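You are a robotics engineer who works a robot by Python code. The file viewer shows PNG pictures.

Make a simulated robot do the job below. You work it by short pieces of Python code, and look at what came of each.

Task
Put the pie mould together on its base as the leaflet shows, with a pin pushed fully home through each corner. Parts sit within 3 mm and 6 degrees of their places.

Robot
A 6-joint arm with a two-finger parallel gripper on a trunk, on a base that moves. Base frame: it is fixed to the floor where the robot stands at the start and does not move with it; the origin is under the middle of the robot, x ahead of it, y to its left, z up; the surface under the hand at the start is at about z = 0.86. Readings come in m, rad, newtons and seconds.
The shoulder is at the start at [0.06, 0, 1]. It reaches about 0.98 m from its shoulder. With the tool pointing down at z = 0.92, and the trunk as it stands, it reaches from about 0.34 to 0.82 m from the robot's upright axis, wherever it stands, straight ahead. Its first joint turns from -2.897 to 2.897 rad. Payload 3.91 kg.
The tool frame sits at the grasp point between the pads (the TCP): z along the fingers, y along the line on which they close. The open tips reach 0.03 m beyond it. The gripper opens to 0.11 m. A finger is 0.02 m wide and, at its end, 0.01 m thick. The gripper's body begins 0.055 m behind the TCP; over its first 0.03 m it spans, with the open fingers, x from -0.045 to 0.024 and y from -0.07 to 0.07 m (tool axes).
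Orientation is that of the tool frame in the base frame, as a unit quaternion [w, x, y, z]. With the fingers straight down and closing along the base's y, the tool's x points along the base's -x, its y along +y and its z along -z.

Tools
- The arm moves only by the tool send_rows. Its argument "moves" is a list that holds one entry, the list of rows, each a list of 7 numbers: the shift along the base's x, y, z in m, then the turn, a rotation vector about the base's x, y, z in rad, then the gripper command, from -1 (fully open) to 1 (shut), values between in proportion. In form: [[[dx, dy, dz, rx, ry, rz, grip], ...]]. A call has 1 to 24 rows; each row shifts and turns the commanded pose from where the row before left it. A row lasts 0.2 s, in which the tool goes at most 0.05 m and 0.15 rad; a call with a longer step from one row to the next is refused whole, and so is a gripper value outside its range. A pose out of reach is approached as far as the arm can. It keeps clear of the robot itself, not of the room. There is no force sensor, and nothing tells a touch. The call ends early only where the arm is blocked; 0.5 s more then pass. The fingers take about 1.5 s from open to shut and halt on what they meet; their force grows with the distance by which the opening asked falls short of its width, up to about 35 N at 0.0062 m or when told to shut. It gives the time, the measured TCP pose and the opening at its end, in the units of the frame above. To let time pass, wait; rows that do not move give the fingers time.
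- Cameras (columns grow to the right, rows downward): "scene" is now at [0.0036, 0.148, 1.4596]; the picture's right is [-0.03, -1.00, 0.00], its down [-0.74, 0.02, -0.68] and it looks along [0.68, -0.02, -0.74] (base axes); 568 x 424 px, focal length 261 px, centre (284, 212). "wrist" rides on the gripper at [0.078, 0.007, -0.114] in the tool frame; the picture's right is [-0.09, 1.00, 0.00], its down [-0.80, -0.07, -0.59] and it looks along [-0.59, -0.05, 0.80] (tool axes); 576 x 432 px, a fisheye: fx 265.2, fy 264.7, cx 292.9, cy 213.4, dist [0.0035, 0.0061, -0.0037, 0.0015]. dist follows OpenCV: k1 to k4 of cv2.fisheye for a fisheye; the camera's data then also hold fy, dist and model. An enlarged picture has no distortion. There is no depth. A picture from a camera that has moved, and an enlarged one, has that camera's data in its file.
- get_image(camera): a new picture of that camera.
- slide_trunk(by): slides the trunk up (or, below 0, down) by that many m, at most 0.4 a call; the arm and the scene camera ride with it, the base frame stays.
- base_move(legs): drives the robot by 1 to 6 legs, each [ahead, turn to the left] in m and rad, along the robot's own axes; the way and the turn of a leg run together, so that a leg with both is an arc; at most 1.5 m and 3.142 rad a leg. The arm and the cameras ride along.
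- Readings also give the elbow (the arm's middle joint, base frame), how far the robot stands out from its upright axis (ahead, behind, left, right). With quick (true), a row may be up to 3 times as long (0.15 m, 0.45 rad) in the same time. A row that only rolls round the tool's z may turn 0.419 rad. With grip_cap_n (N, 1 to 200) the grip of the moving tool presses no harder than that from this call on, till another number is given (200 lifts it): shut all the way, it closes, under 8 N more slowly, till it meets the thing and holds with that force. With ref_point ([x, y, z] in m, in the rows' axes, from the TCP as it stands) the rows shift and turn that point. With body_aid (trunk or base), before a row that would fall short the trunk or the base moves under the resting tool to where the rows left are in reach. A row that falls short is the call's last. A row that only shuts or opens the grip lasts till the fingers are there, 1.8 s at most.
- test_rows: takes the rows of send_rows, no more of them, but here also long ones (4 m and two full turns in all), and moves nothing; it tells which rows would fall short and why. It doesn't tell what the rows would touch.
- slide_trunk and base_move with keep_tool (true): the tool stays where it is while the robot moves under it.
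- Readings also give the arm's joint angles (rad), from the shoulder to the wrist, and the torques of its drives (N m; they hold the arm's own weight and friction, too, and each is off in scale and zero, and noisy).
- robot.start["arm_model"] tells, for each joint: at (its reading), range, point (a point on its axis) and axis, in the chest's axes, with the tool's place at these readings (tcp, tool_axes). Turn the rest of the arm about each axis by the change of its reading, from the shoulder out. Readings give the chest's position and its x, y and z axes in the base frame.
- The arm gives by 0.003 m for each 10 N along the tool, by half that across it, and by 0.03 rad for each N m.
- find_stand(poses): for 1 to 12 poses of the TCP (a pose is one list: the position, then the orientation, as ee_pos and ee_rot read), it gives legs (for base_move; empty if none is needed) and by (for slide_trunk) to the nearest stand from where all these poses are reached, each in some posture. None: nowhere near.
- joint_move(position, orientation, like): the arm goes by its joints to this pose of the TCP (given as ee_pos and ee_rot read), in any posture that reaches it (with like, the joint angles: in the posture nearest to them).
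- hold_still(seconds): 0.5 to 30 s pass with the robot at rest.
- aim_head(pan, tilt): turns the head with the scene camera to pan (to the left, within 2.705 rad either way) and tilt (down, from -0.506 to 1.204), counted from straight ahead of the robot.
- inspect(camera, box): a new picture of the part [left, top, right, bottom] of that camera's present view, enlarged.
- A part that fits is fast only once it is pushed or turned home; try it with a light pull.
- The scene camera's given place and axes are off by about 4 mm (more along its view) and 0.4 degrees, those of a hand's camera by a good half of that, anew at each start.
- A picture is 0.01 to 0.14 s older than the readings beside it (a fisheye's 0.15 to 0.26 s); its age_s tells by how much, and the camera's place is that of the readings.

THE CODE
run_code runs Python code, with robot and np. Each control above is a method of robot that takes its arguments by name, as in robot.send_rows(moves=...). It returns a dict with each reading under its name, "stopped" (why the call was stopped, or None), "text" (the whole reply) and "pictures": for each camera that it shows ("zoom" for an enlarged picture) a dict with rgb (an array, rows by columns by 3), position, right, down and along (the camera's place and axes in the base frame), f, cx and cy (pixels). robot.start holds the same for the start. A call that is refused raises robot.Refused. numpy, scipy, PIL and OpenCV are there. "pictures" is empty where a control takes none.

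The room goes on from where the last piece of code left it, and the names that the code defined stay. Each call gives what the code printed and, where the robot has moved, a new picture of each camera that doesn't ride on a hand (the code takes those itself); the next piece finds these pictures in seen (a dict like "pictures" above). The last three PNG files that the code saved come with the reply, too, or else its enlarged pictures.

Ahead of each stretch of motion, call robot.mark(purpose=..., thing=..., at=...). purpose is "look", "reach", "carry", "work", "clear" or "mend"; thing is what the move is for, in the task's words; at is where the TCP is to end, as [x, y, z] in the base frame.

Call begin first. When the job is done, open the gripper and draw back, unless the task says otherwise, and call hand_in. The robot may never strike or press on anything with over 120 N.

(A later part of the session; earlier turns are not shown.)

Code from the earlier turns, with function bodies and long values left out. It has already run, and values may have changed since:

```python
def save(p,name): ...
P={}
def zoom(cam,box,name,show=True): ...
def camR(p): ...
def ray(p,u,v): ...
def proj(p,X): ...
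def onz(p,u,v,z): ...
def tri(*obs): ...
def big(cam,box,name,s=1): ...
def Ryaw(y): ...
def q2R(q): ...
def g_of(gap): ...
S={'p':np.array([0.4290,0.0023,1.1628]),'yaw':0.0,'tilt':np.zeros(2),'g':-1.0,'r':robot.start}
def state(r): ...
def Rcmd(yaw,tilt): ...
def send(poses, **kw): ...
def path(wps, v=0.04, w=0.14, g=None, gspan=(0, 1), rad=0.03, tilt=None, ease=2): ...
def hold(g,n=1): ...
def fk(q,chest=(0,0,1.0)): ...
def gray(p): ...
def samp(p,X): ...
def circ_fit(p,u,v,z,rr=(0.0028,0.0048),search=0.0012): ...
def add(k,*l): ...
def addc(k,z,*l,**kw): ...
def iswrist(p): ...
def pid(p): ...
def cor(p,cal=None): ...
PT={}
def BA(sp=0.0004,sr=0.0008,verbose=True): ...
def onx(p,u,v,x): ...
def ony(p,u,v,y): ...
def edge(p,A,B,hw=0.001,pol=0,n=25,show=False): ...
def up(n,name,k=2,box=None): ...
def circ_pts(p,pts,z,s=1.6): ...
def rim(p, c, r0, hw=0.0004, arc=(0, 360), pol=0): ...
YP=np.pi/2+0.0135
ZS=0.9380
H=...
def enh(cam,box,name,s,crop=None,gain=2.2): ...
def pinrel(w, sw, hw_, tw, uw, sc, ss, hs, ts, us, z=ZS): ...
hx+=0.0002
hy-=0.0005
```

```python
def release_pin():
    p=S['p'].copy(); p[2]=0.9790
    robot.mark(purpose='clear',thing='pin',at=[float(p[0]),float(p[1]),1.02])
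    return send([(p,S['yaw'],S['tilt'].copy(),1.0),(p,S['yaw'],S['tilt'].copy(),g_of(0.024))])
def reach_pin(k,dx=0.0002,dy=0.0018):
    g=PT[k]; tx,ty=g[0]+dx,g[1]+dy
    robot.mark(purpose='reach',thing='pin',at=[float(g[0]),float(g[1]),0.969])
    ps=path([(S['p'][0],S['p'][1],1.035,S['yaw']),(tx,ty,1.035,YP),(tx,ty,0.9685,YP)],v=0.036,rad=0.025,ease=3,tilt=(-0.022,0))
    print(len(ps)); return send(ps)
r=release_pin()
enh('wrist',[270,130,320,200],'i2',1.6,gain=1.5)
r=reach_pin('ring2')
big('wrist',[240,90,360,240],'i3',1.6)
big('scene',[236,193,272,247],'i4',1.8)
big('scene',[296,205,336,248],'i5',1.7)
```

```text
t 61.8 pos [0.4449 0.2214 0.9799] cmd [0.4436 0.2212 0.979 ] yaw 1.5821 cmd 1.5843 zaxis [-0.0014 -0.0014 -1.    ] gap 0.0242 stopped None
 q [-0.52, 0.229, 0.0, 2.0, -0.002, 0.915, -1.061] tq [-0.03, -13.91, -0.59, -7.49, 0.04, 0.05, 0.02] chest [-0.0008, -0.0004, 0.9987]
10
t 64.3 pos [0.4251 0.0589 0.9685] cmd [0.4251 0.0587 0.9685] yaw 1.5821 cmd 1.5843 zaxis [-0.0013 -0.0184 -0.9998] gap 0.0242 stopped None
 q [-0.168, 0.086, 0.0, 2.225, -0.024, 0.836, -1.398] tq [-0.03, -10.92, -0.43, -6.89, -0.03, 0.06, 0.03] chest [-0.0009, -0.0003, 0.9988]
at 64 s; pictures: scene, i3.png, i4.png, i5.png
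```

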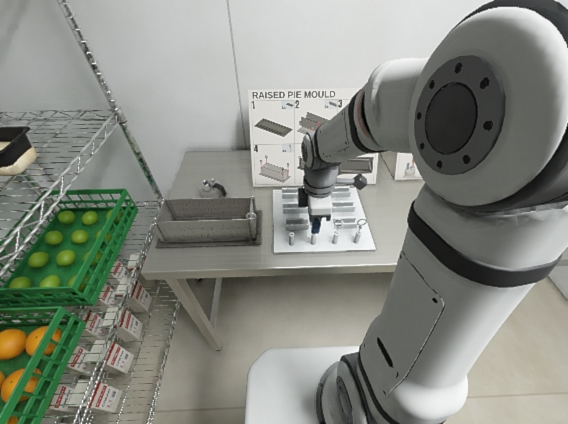

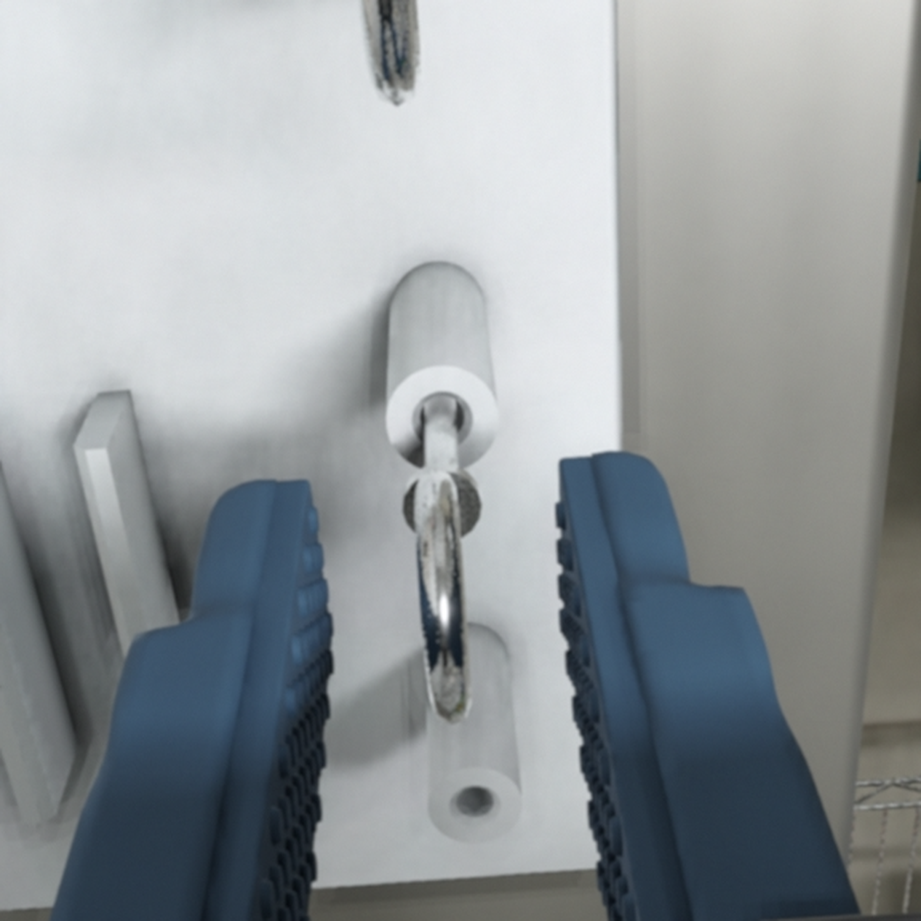

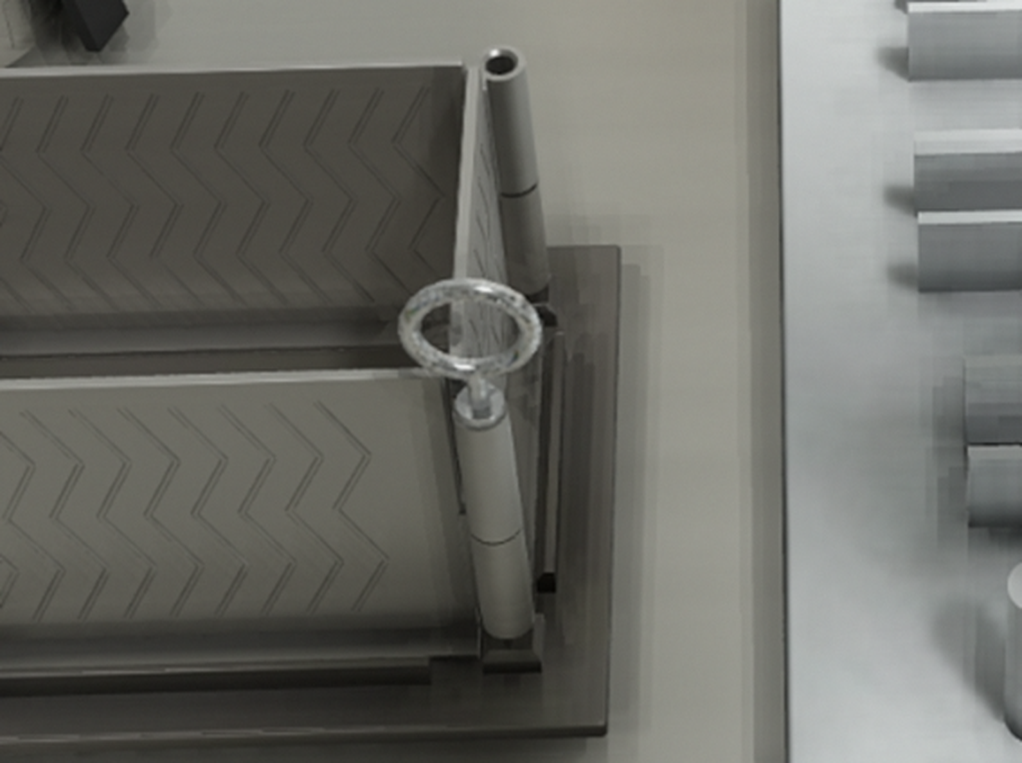

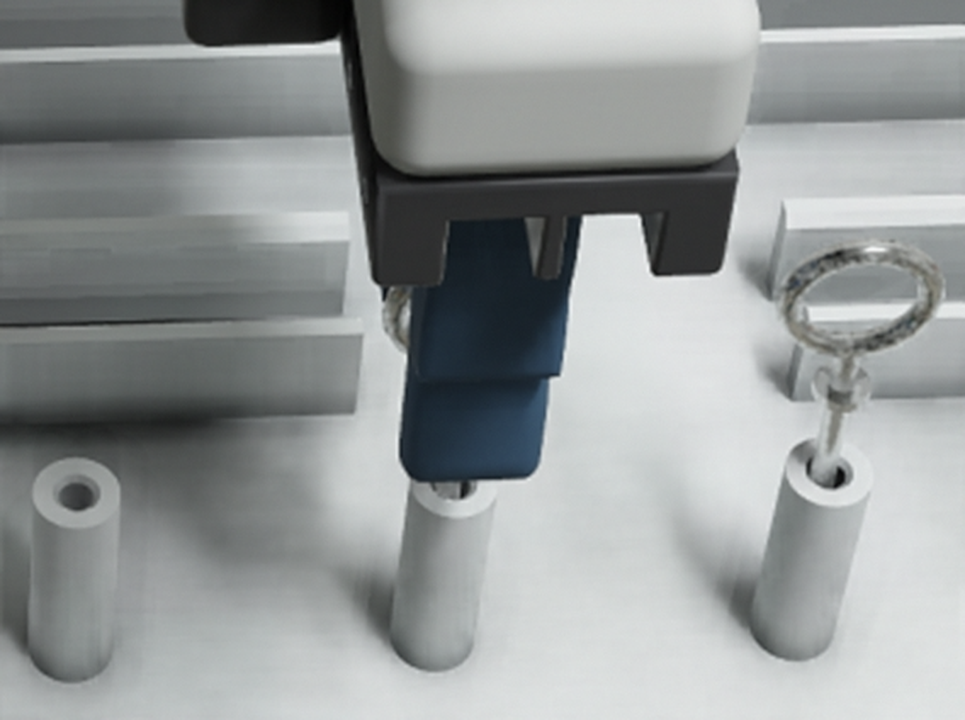

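```python
H['fR']=onz(cor('i4'),502/1.8,62/1.8,ZS);print(H['fR'])
def carry_pin(k,dx,dy,zc=1.066,via=[]):
    r=send(hold(1.0,1))
    robot.mark(purpose='carry',thing='pin',at=[float(H[k][0]),float(H[k][1]),1.049])
    x0,y0=S['p'][:2];t0=S['tilt'][0]; hx,hy=H[k][0]+dx,H[k][1]+dy
    ps=path([(x0,y0+0.001,zc,YP)]+via+[(hx,hy,zc,YP),(hx,hy,1.049,YP)],v=0.032,rad=0.025,ease=3)
    n0=sum(1 for q in ps if q[0][2]<1.025 and abs(q[0][1]-y0)<0.01)
    ps=[(q[0],q[1],np.array([t0*(1-np.clip((i+1-n0)/5,0,1)),0]),q[3]) for i,q in enumerate(ps)]
    print(len(ps),n0); return send(ps)
r=carry_pin('fR',-0.0012,0.0015)
enh('wrist',[272,118,320,166],'i6',1.6); enh('scene',[241,183,263,208],'i7',1.8)
```

```text
[0.5375 0.2206 0.938 ]
t 65.0 pos [0.4251 0.0571 0.9687] cmd [0.4251 0.0587 0.9685] yaw 1.5793 cmd 1.5843 zaxis [-0.0027 -0.0283 -0.9996] gap 0.0032 stopped None
 q [-0.171, 0.086, 0.0, 2.224, -0.035, 0.84, -1.388] tq [-0.07, -10.23, -0.75, -7.37, 0.08, 0.0, 0.03] chest [-0.0008, -0.0004, 0.9987]
12 2
t 67.8 pos [0.537  0.2215 1.0504] cmd [0.5363 0.2221 1.049 ] yaw 1.5821 cmd 1.5843 zaxis [ 0.0014 -0.0042 -1.    ] gap 0.0035 stopped None
 q [-0.436, 0.342, 0.0, 1.628, -0.003, 1.171, -1.143] tq [-0.01, -16.84, -0.57, -7.98, 0.11, -0.05, 0.01] chest [-0.0008, -0.0004, 0.9988]
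at 68 s; pictures: scene, i6.png, i7.png
```

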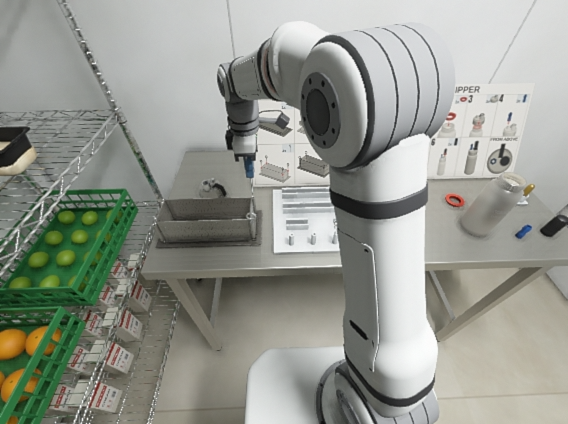

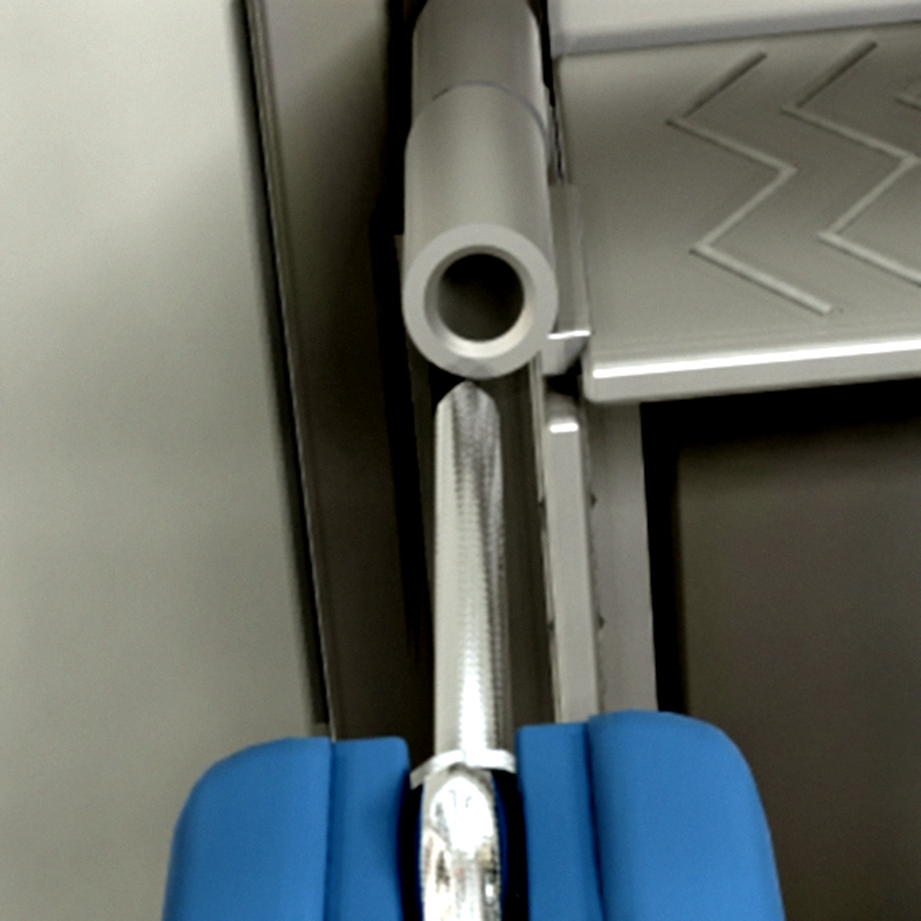

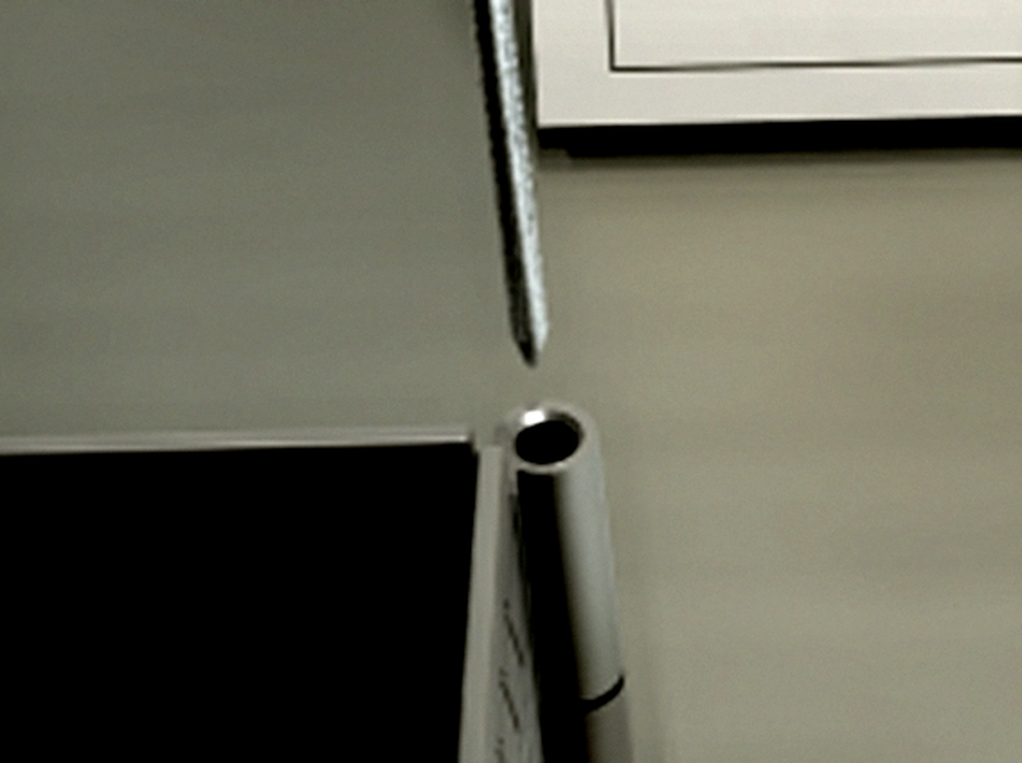

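```python
T,a,ln=pinrel('i6',1.6,(480,300),(467.5,385),(472,720),'i7',1.8,(549,437),(533,364),(494,5))
```

```text
i6 hole [0.536  0.2197 0.938 ]
i7 hole [0.5375 0.2206 0.938 ]
tip rel mm [0.9457 1.5189 9.4789] axis at tip [1.0046 0.8765] axis 60 up [1.2789 0.5841] lean [ 0.0046 -0.0049]
at 68 s; pictures: none, as the robot has not moved
```

```python
robot.mark(purpose='work',thing='pin',at=[float(H['fR'][0]),float(H['fR'][1]),0.979])
hx,hy=S['p'][0]-0.0013,S['p'][1]-0.0011
r=send(path([(hx,hy,1.044,YP),(hx,hy,0.990,YP)],v=0.007,rad=0.002))
big('wrist',[260,110,340,190],'i8',1.6)
big('scene',[236,188,272,235],'i9',1.8)
```

```text
t 70.0 pos [0.5373 0.2201 0.9915] cmd [0.535 0.221 0.99 ] yaw 1.5821 cmd 1.5843 zaxis [ 0.0014 -0.0042 -1.    ] gap 0.0035 stopped None
 q [-0.433, 0.394, 0.0, 1.721, -0.003, 1.026, -1.145] tq [0.04, -17.53, -0.7, -7.47, 0.03, -0.04, 0.04] chest [-0.0007, -0.0003, 0.9987]
at 70 s; pictures: scene, i8.png, i9.png
```

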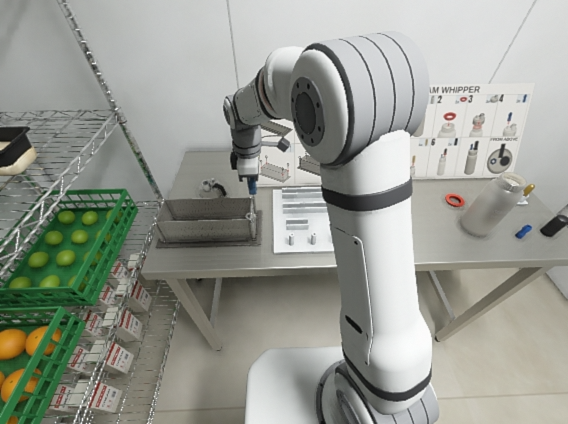

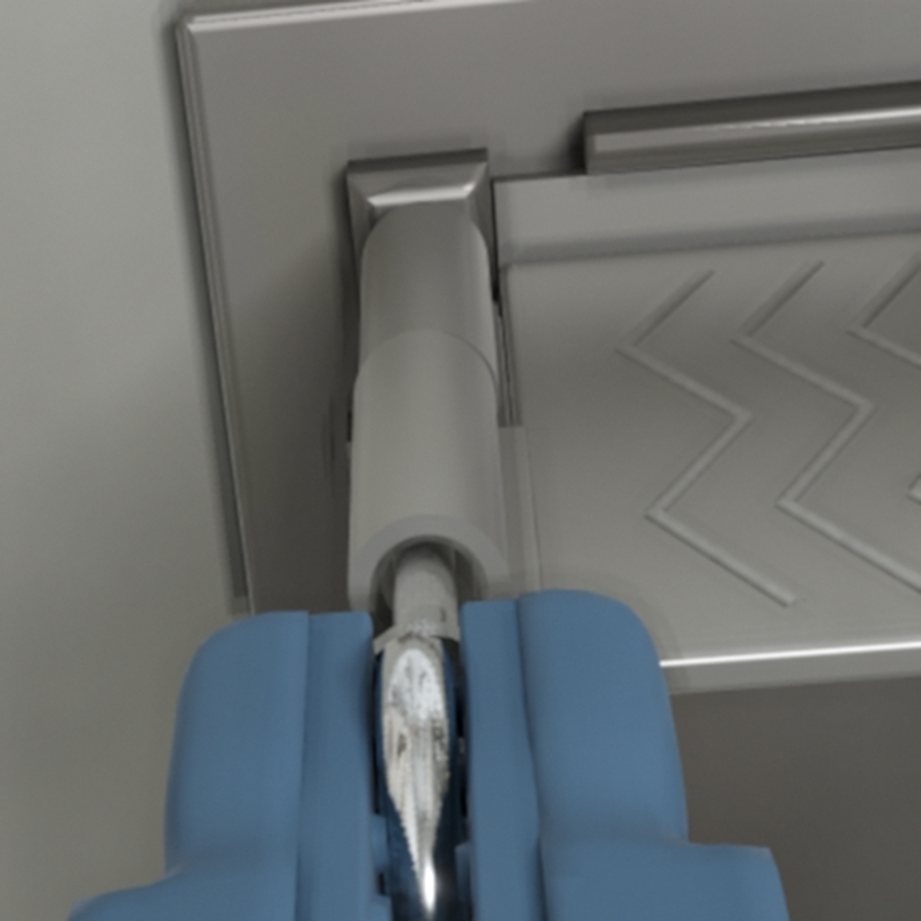

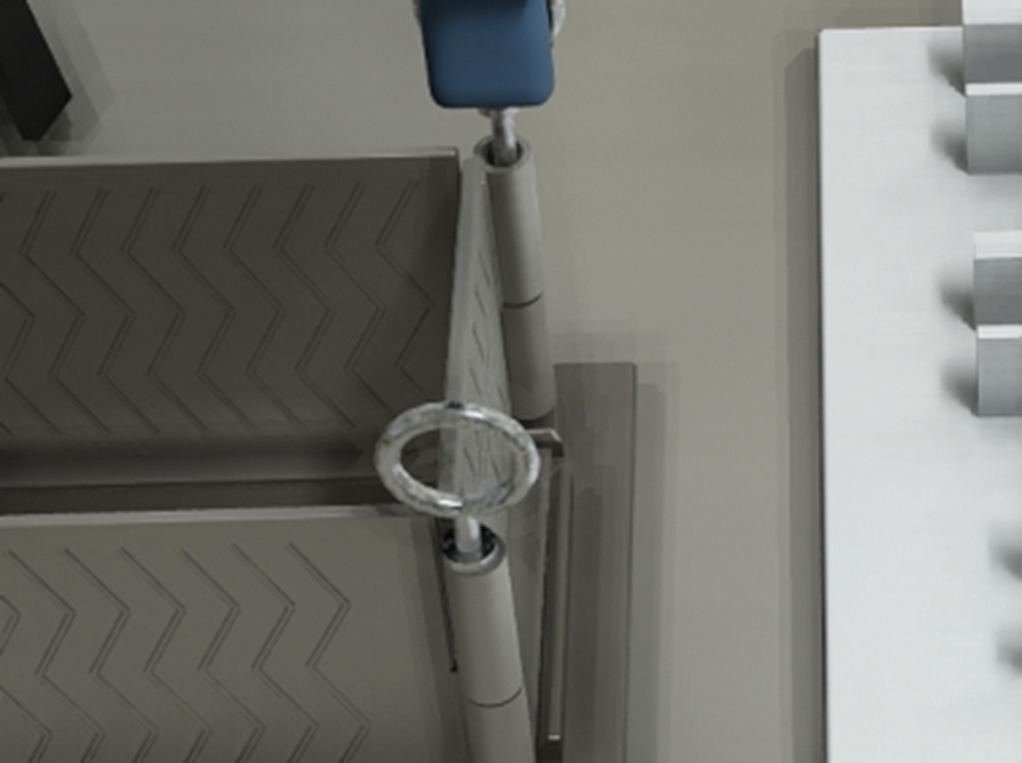

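```python
r=send(path([(hx,hy,0.9738,YP)],v=0.005))
enh('wrist',[278,140,312,174],'j1',1.6,gain=1.8); enh('scene',[241,190,263,215],'j2',1.8,gain=1.8)
```

```text
t 71.2 pos [0.5359 0.2196 0.9783] cmd [0.535  0.221  0.9738] yaw 1.5821 cmd 1.5843 zaxis [ 0.0028  0.     -1.    ] gap 0.0035 stopped None
 q [-0.431, 0.405, 0.0, 1.74, -0.002, 0.991, -1.148] tq [-0.72, -13.93, -0.67, -3.73, 0.17, 0.32, 0.02] chest [-0.001, -0.0005, 0.9989]
at 71 s; pictures: scene, j1.png, j2.png
```

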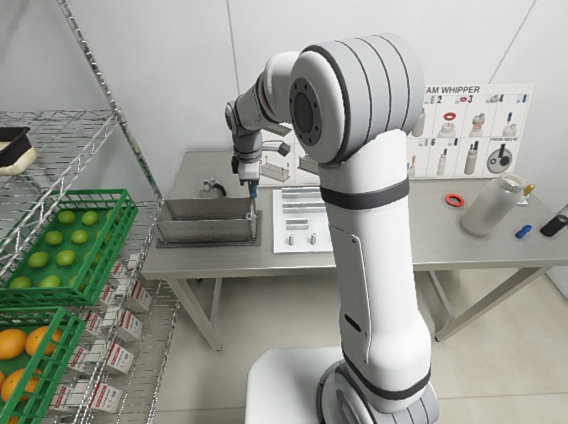

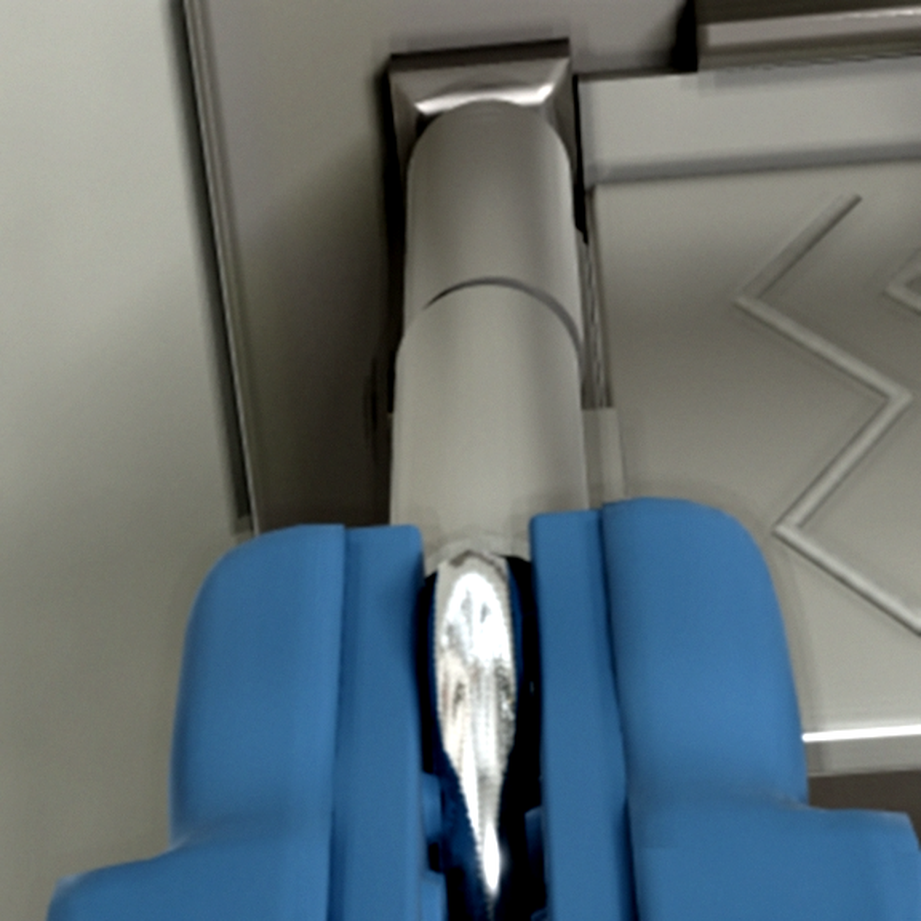

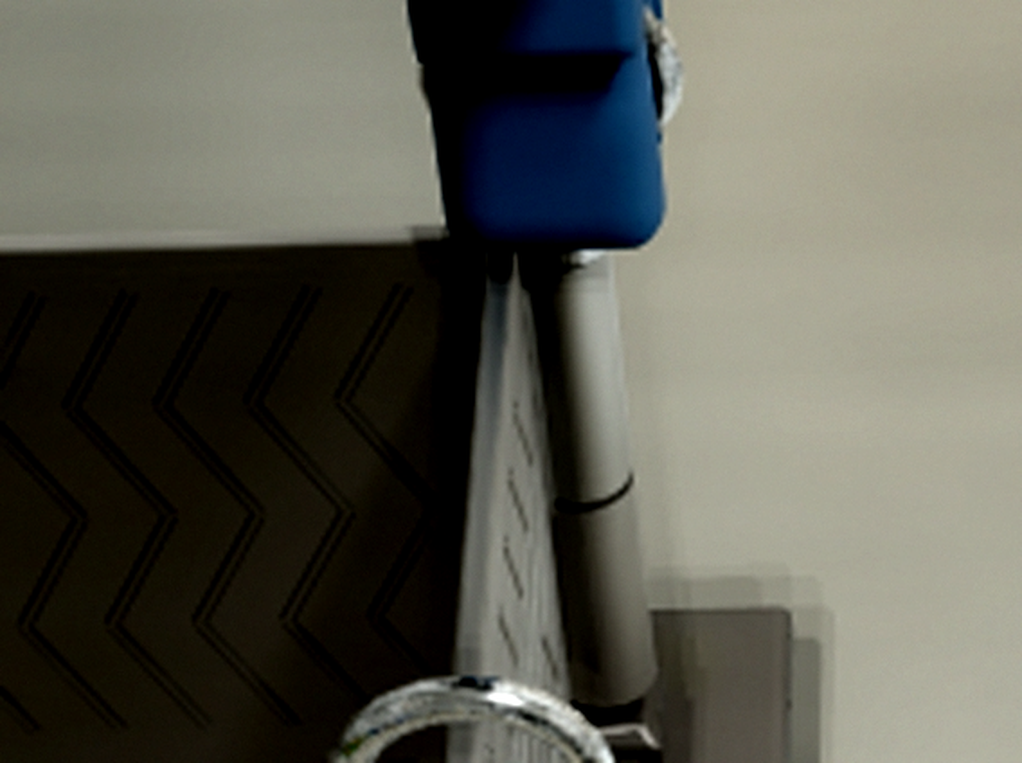

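```python
r=release_pin()
r=reach_pin('ring3',0.0002,0.0015)
big('wrist',[240,90,360,240],'j3',1.6)
big('scene',[236,186,272,247],'j4',1.8)
big('scene',[150,193,180,230],'j5',1.8)
```

```text
t 72.0 pos [0.5369 0.2192 0.9789] cmd [0.535 0.221 0.979] yaw 1.5793 cmd 1.5843 zaxis [-0.0028 -0.     -1.    ] gap 0.0245 stopped None
 q [-0.431, 0.405, 0.0, 1.737, 0.0, 1.004, -1.148] tq [0.13, -17.27, -0.59, -8.46, 0.1, 0.11, -0.08] chest [-0.0007, -0.0003, 0.9987]
13
t 75.1 pos [ 0.4274 -0.0032  0.9684] cmd [ 0.426  -0.0016  0.9685] yaw 1.5835 cmd 1.5843 zaxis [ 0.003  -0.0226 -0.9997] gap 0.0245 stopped None
 q [-0.003, 0.079, 0.0, 2.236, -0.031, 0.827, -1.557] tq [0.82, -10.2, -0.35, -7.16, 0.02, 0.01, -0.03] chest [-0.001, -0.0003, 0.9988]
at 75 s; pictures: scene, j3.png, j4.png, j5.png
```

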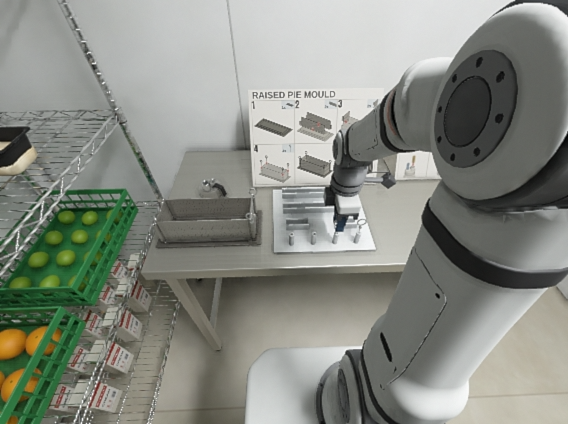

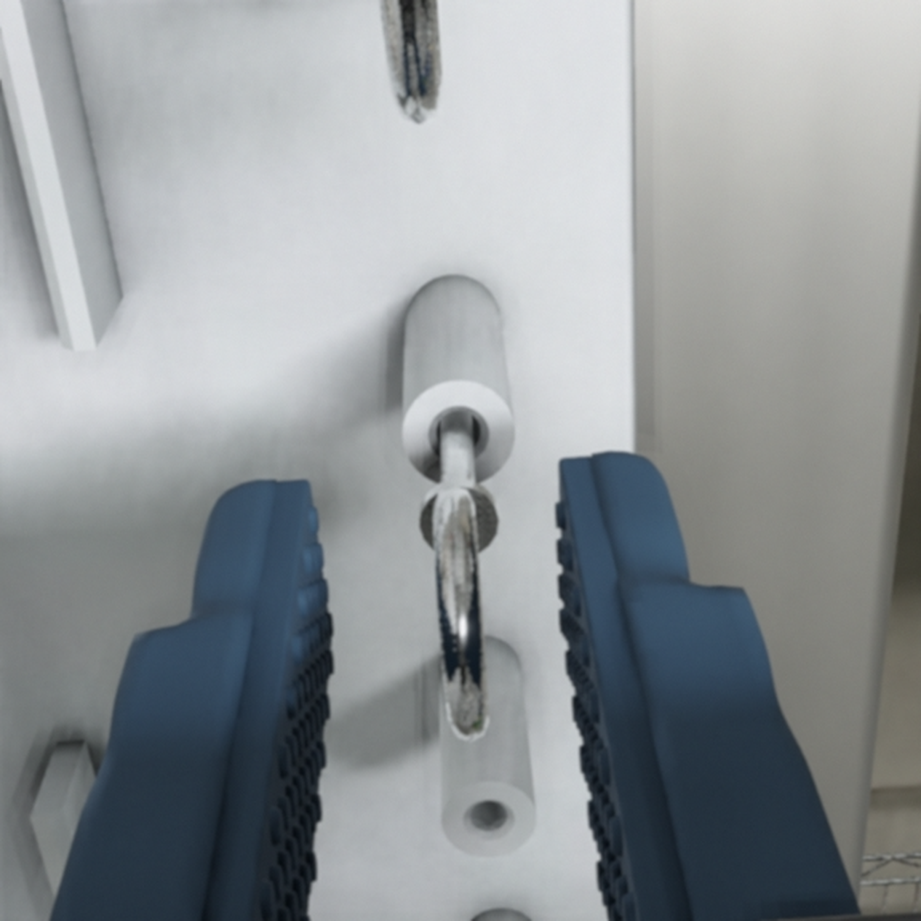

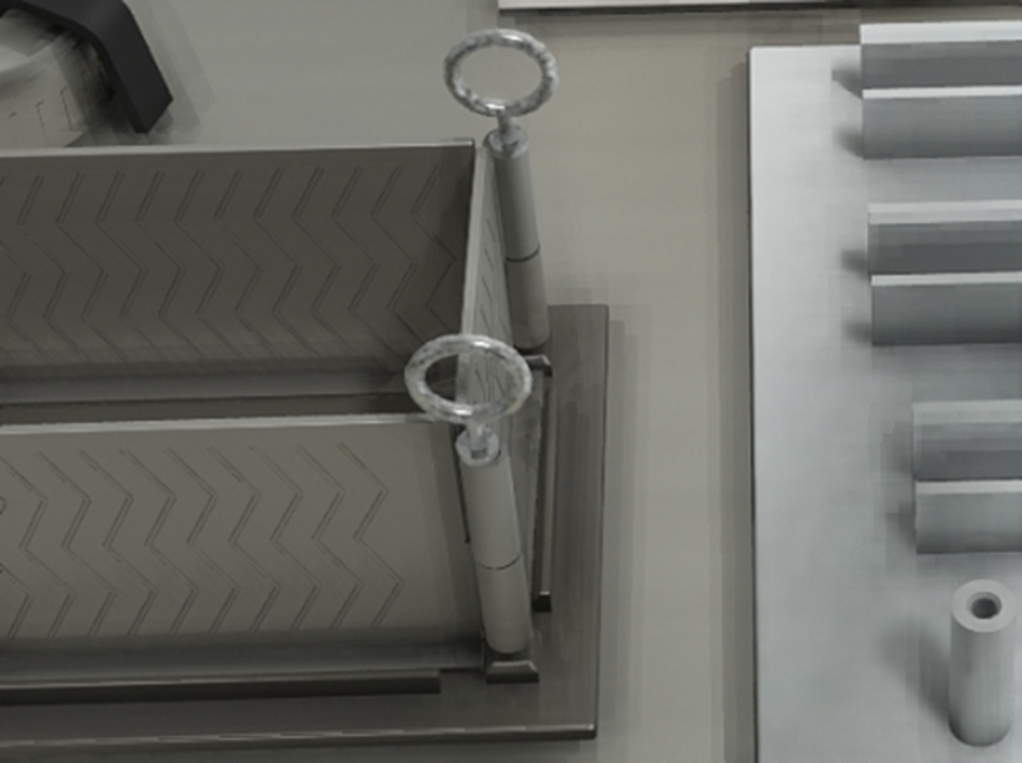

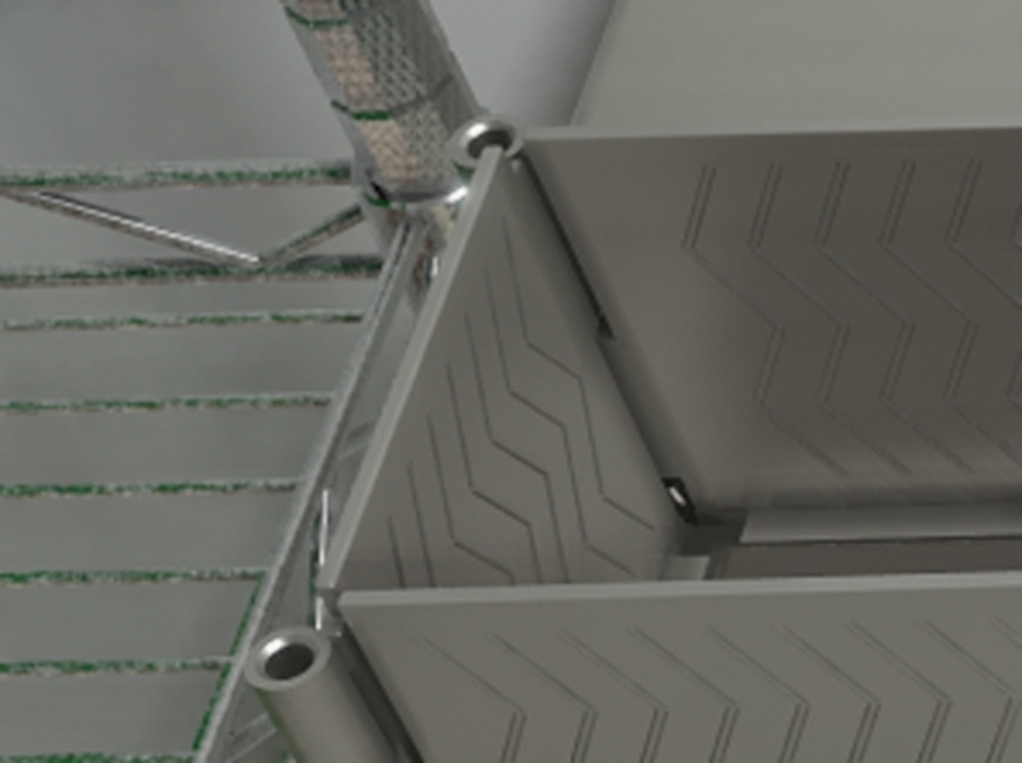

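```python
H['fL']=np.array([0.5332,0.4731,ZS]); H['nL']=onz(cor('j5'),288/1.8,659/1.8,ZS)
p0=S['p']+[-0.0015,0.001,0]
def carry_pin2(k,dx,dy,p0,zc=1.088):
    r=send([(p0,YP,S['tilt'].copy(),g_of(0.018)),(p0,YP,S['tilt'].copy(),1.0)])
    robot.mark(purpose='carry',thing='pin',at=[float(H[k][0]),float(H[k][1]),1.049])
    x0,y0=S['p'][:2];t0=S['tilt'][0]; hx,hy=H[k][0]+dx,H[k][1]+dy
    ps=path([(x0,y0+0.001,zc,YP),(hx,hy,zc,YP),(hx,hy,1.050,YP)],v=0.038,rad=0.035,ease=3)
    n0=sum(1 for q in ps if q[0][2]<1.025 and abs(q[0][1]-y0)<0.01)
    ps=[(q[0],q[1],np.array([t0*(1-np.clip((i+1-n0)/5,0,1)),0]),q[3]) for i,q in enumerate(ps)]
    print(len(ps),n0); return send(ps)
r=carry_pin2('fL',-0.0022,0.0015,p0)
enh('wrist',[272,118,320,166],'j6',1.6,gain=1.8); enh('scene',[148,180,176,208],'j7',1.8,gain=1.6)
```

```text
t 75.7 pos [ 0.4252 -0.002   0.9692] cmd [ 0.4245 -0.0006  0.9685] yaw 1.5835 cmd 1.5843 zaxis [ 0.0016 -0.024  -0.9997] gap 0.0032 stopped None
 q [-0.009, 0.073, 0.0, 2.238, -0.033, 0.829, -1.552] tq [-0.56, -9.91, -0.53, -7.45, 0.1, -0.2, 0.08] chest [-0.0009, -0.0004, 0.9988]
19 2
t 79.9 pos [0.5303 0.4744 1.0511] cmd [0.531  0.4746 1.05  ] yaw 1.5807 cmd 1.5843 zaxis [-0.0014 -0.0042 -1.    ] gap 0.0036 stopped None
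 q [-0.789, 0.737, 0.0, 0.976, -0.003, 1.431, -0.792] tq [0.09, -24.72, -0.6, -8.2, 0.05, -0.03, -0.05] chest [-0.0007, -0.0004, 0.9988]
at 80 s; pictures: scene, j6.png, j7.png
```

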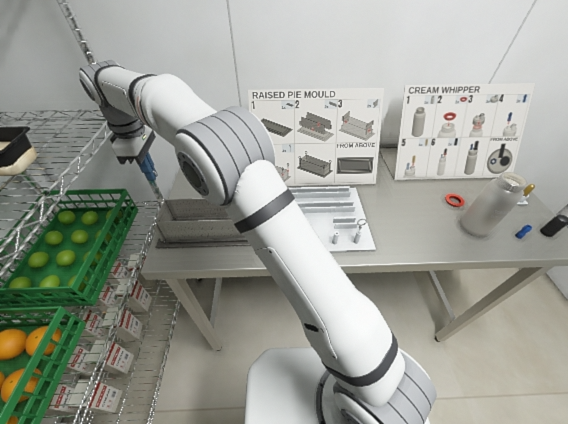

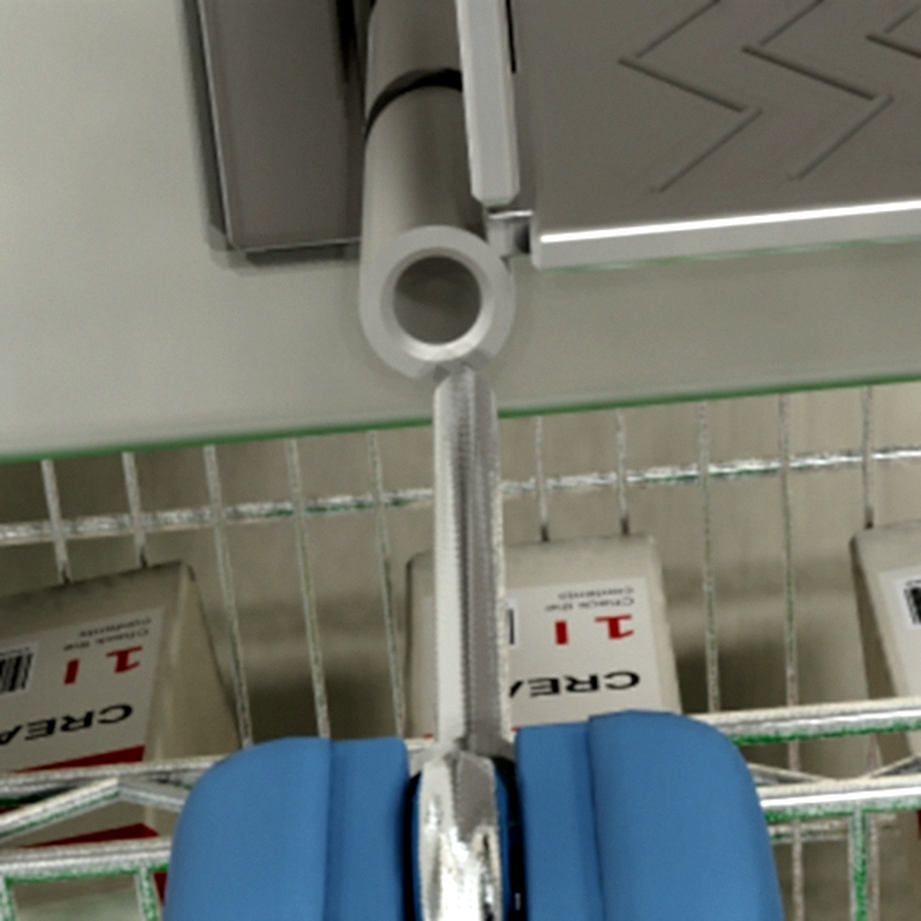

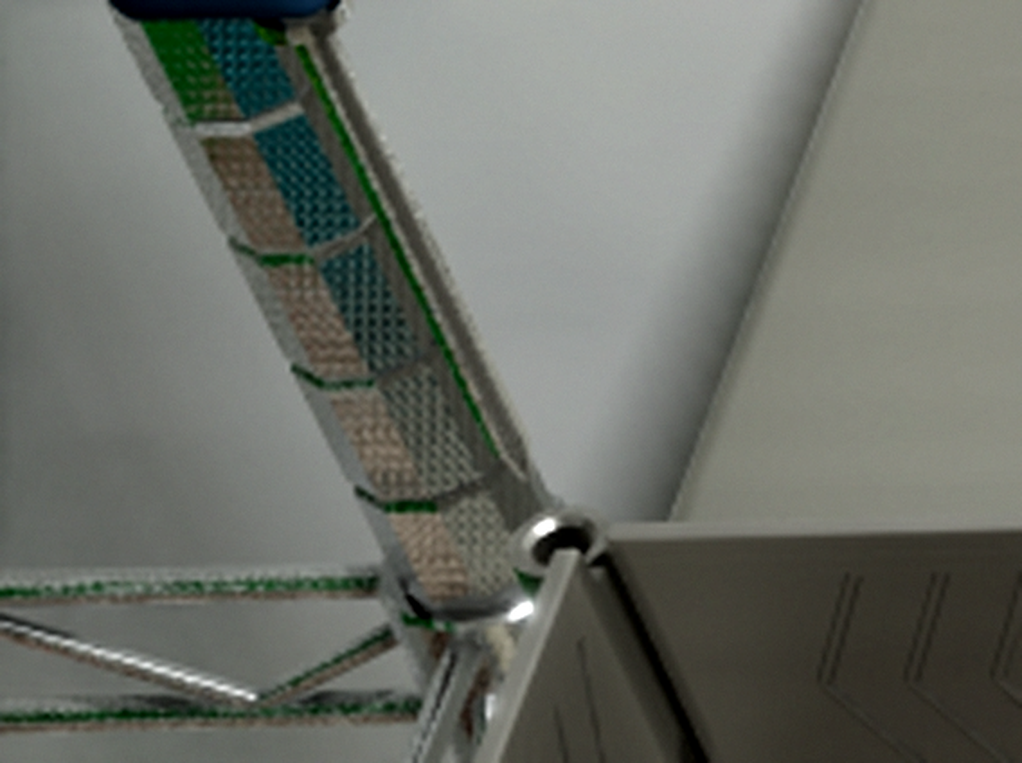

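```python
T,a,ln=pinrel('j6',1.6,(437,303),(461,365),(473,720),'j7',1.8,(562,541),(521,477),(323,60))
c=cor('j6');s=1.6
U=rim(c,onz(c,437/s,303/s,ZS),0.0053,arc=(150,400));print(U)
print('upper bottom front',onz(c,437/s,85/s,0.9055),'lower top front',onz(c,437/s,68/s,0.9045))
print('tip if 9mm up',onz(c,461/s,365/s,ZS+0.009)-U[0])
```

```text
j6 hole [0.533  0.4728 0.938 ]
j7 hole [0.5334 0.473  0.938 ]
tip rel mm [-1.4102  0.4188 10.6346] axis at tip [-1.466   0.2098] axis 60 up [-1.5547  0.2744] lean [-0.0015  0.0011]
(array([0.533 , 0.4729, 0.938 ]), np.float64(5.2), 0.019)
upper bottom front [0.5325 0.4676 0.9055] lower top front [0.5324 0.4667 0.9045]
tip if 9mm up [-0.0014  0.001   0.009 ]
at 80 s; pictures: none, as the robot has not moved
```

```python
robot.mark(purpose='work',thing='pin',at=[float(H['fL'][0]),float(H['fL'][1]),0.979])
hx,hy=S['p'][0]+0.0014,S['p'][1]-0.0010
r=send(path([(hx,hy,1.045,YP),(hx,hy,0.990,YP)],v=0.007,rad=0.002))
big('wrist',[260,110,340,190],'j8',1.6)
big('scene',[146,184,186,226],'j9',1.8)
```

```text
t 82.3 pos [0.5326 0.4732 0.9908] cmd [0.5324 0.4736 0.99  ] yaw 1.5807 cmd 1.5843 zaxis [-0.0014 -0.0042 -1.    ] gap 0.0036 stopped None
 q [-0.787, 0.763, 0.0, 1.093, -0.003, 1.29, -0.794] tq [0.01, -24.17, -0.32, -8.25, 0.0, -0.03, 0.01] chest [-0.0008, -0.0003, 0.9987]
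at 82 s; pictures: scene, j8.png, j9.png
```

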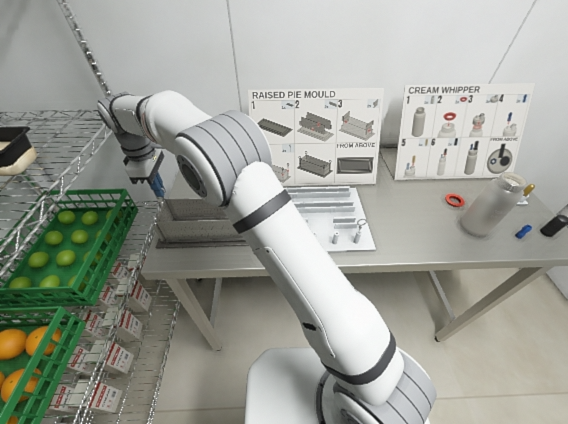

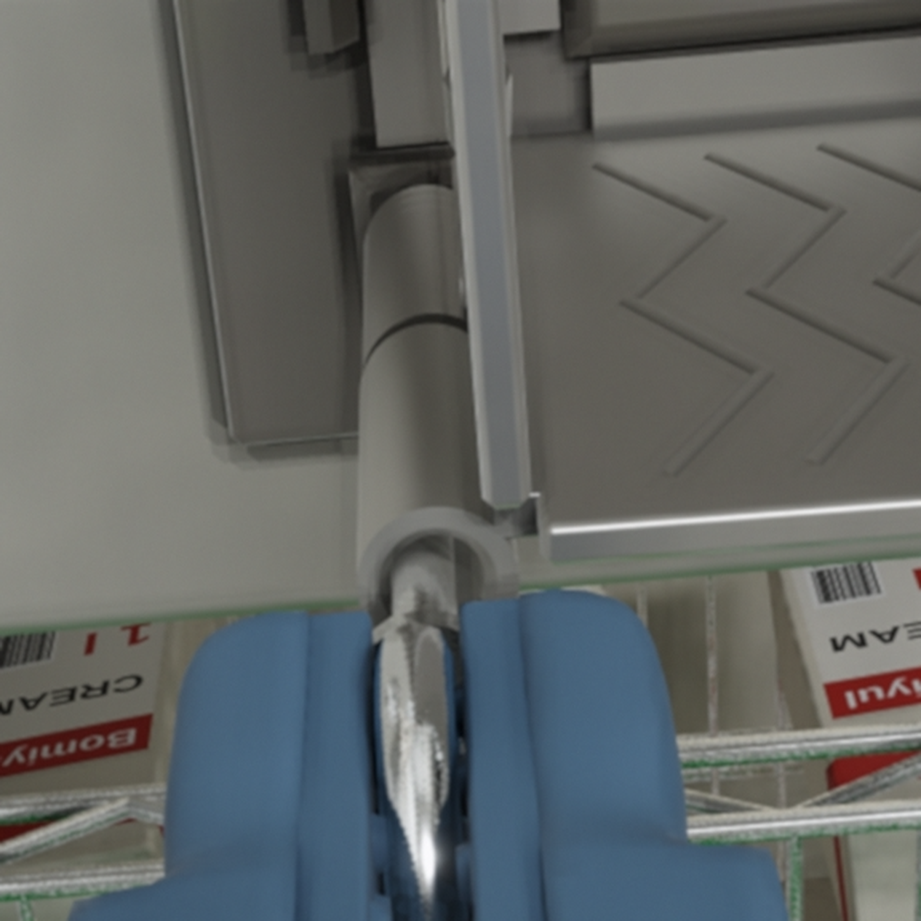

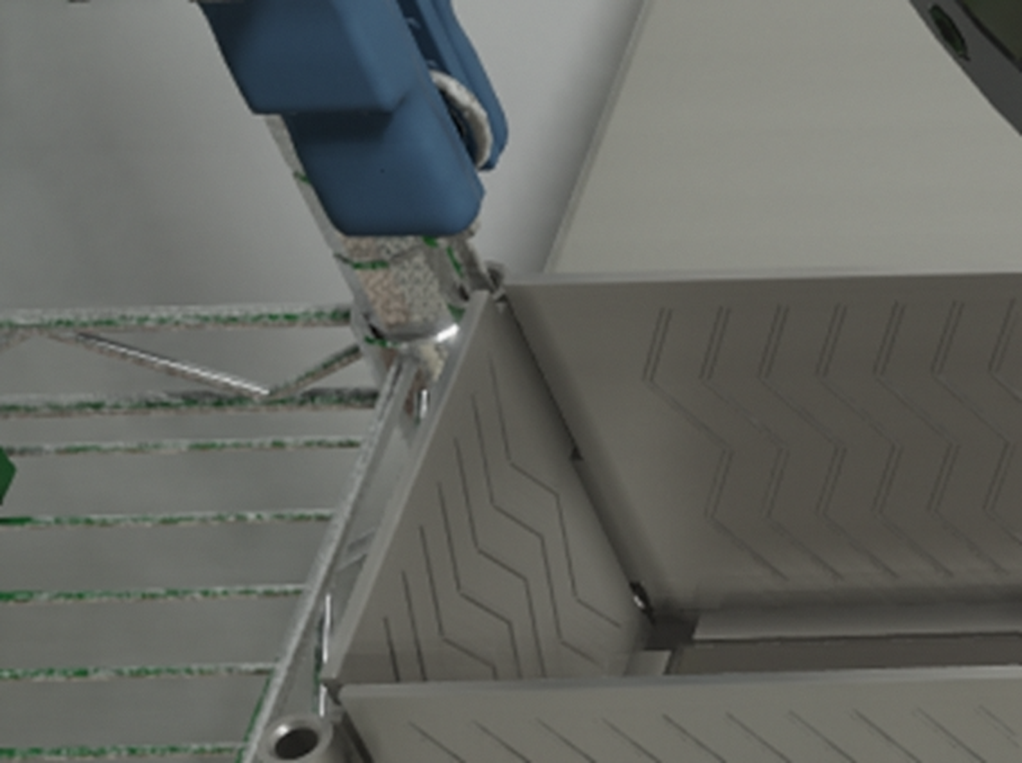

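```python
r=send(path([(hx-0.0003,hy,0.9740,YP)],v=0.005))
enh('wrist',[278,140,312,174],'k1',1.6,gain=1.8); big('scene',[146,184,186,226],'k2',1.8)
```

```text
t 83.4 pos [0.5321 0.4737 0.978 ] cmd [0.5321 0.4736 0.974 ] yaw 1.5807 cmd 1.5843 zaxis [ 0.     -0.0028 -1.    ] gap 0.0036 stopped None
 q [-0.787, 0.768, 0.0, 1.119, -0.003, 1.255, -0.794] tq [0.11, -19.93, -0.51, -5.82, 0.02, 0.15, -0.01] chest [-0.0011, -0.0005, 0.9989]
at 83 s; pictures: scene, k1.png, k2.png
```

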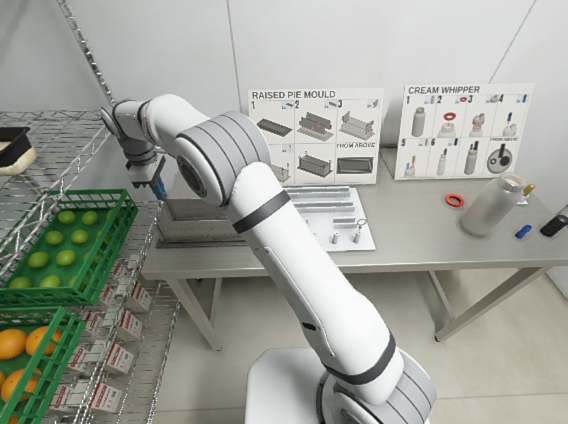

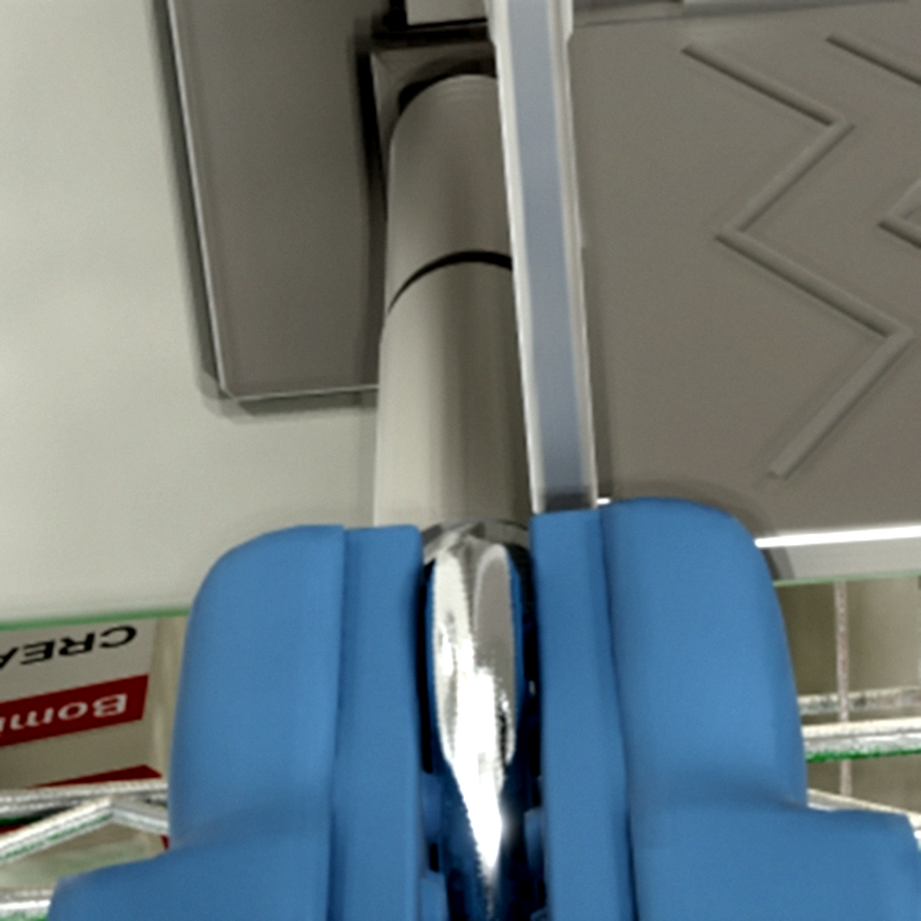

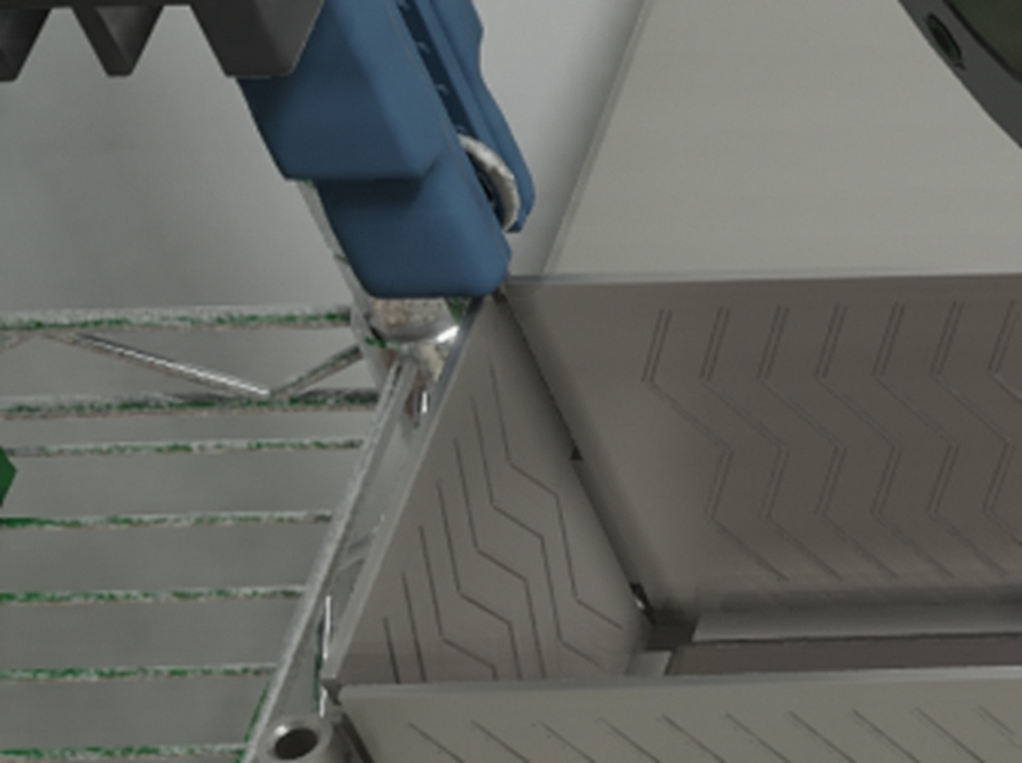

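```python
r=release_pin()
enh('wrist',[270,130,320,200],'k3',1.6,gain=1.5)
r=reach_pin('ring4',-0.0010,0.0022)
big('wrist',[240,90,360,240],'k4',1.6)
big('scene',[146,186,186,246],'k5',1.8)
```

```text
t 84.1 pos [0.5323 0.4729 0.9793] cmd [0.5321 0.4736 0.979 ] yaw 1.5807 cmd 1.5843 zaxis [ 0.     -0.0028 -1.    ] gap 0.0242 stopped None
 q [-0.787, 0.766, 0.0, 1.115, -0.003, 1.26, -0.794] tq [-0.1, -24.13, -0.55, -8.68, 0.02, 0.09, 0.02] chest [-0.0007, -0.0002, 0.9987]
21
t 88.8 pos [ 0.4256 -0.0631  0.9702] cmd [ 0.4256 -0.0613  0.9685] yaw 1.5821 cmd 1.5843 zaxis [ 0.0016 -0.0269 -0.9996] gap 0.0242 stopped None
 q [0.155, 0.08, 0.0, 2.225, -0.033, 0.831, -1.714] tq [-0.18, -10.29, -0.6, -6.94, -0.07, -0.08, 0.09] chest [-0.0009, -0.0004, 0.9988]
at 89 s; pictures: scene, k3.png, k4.png, k5.png
```

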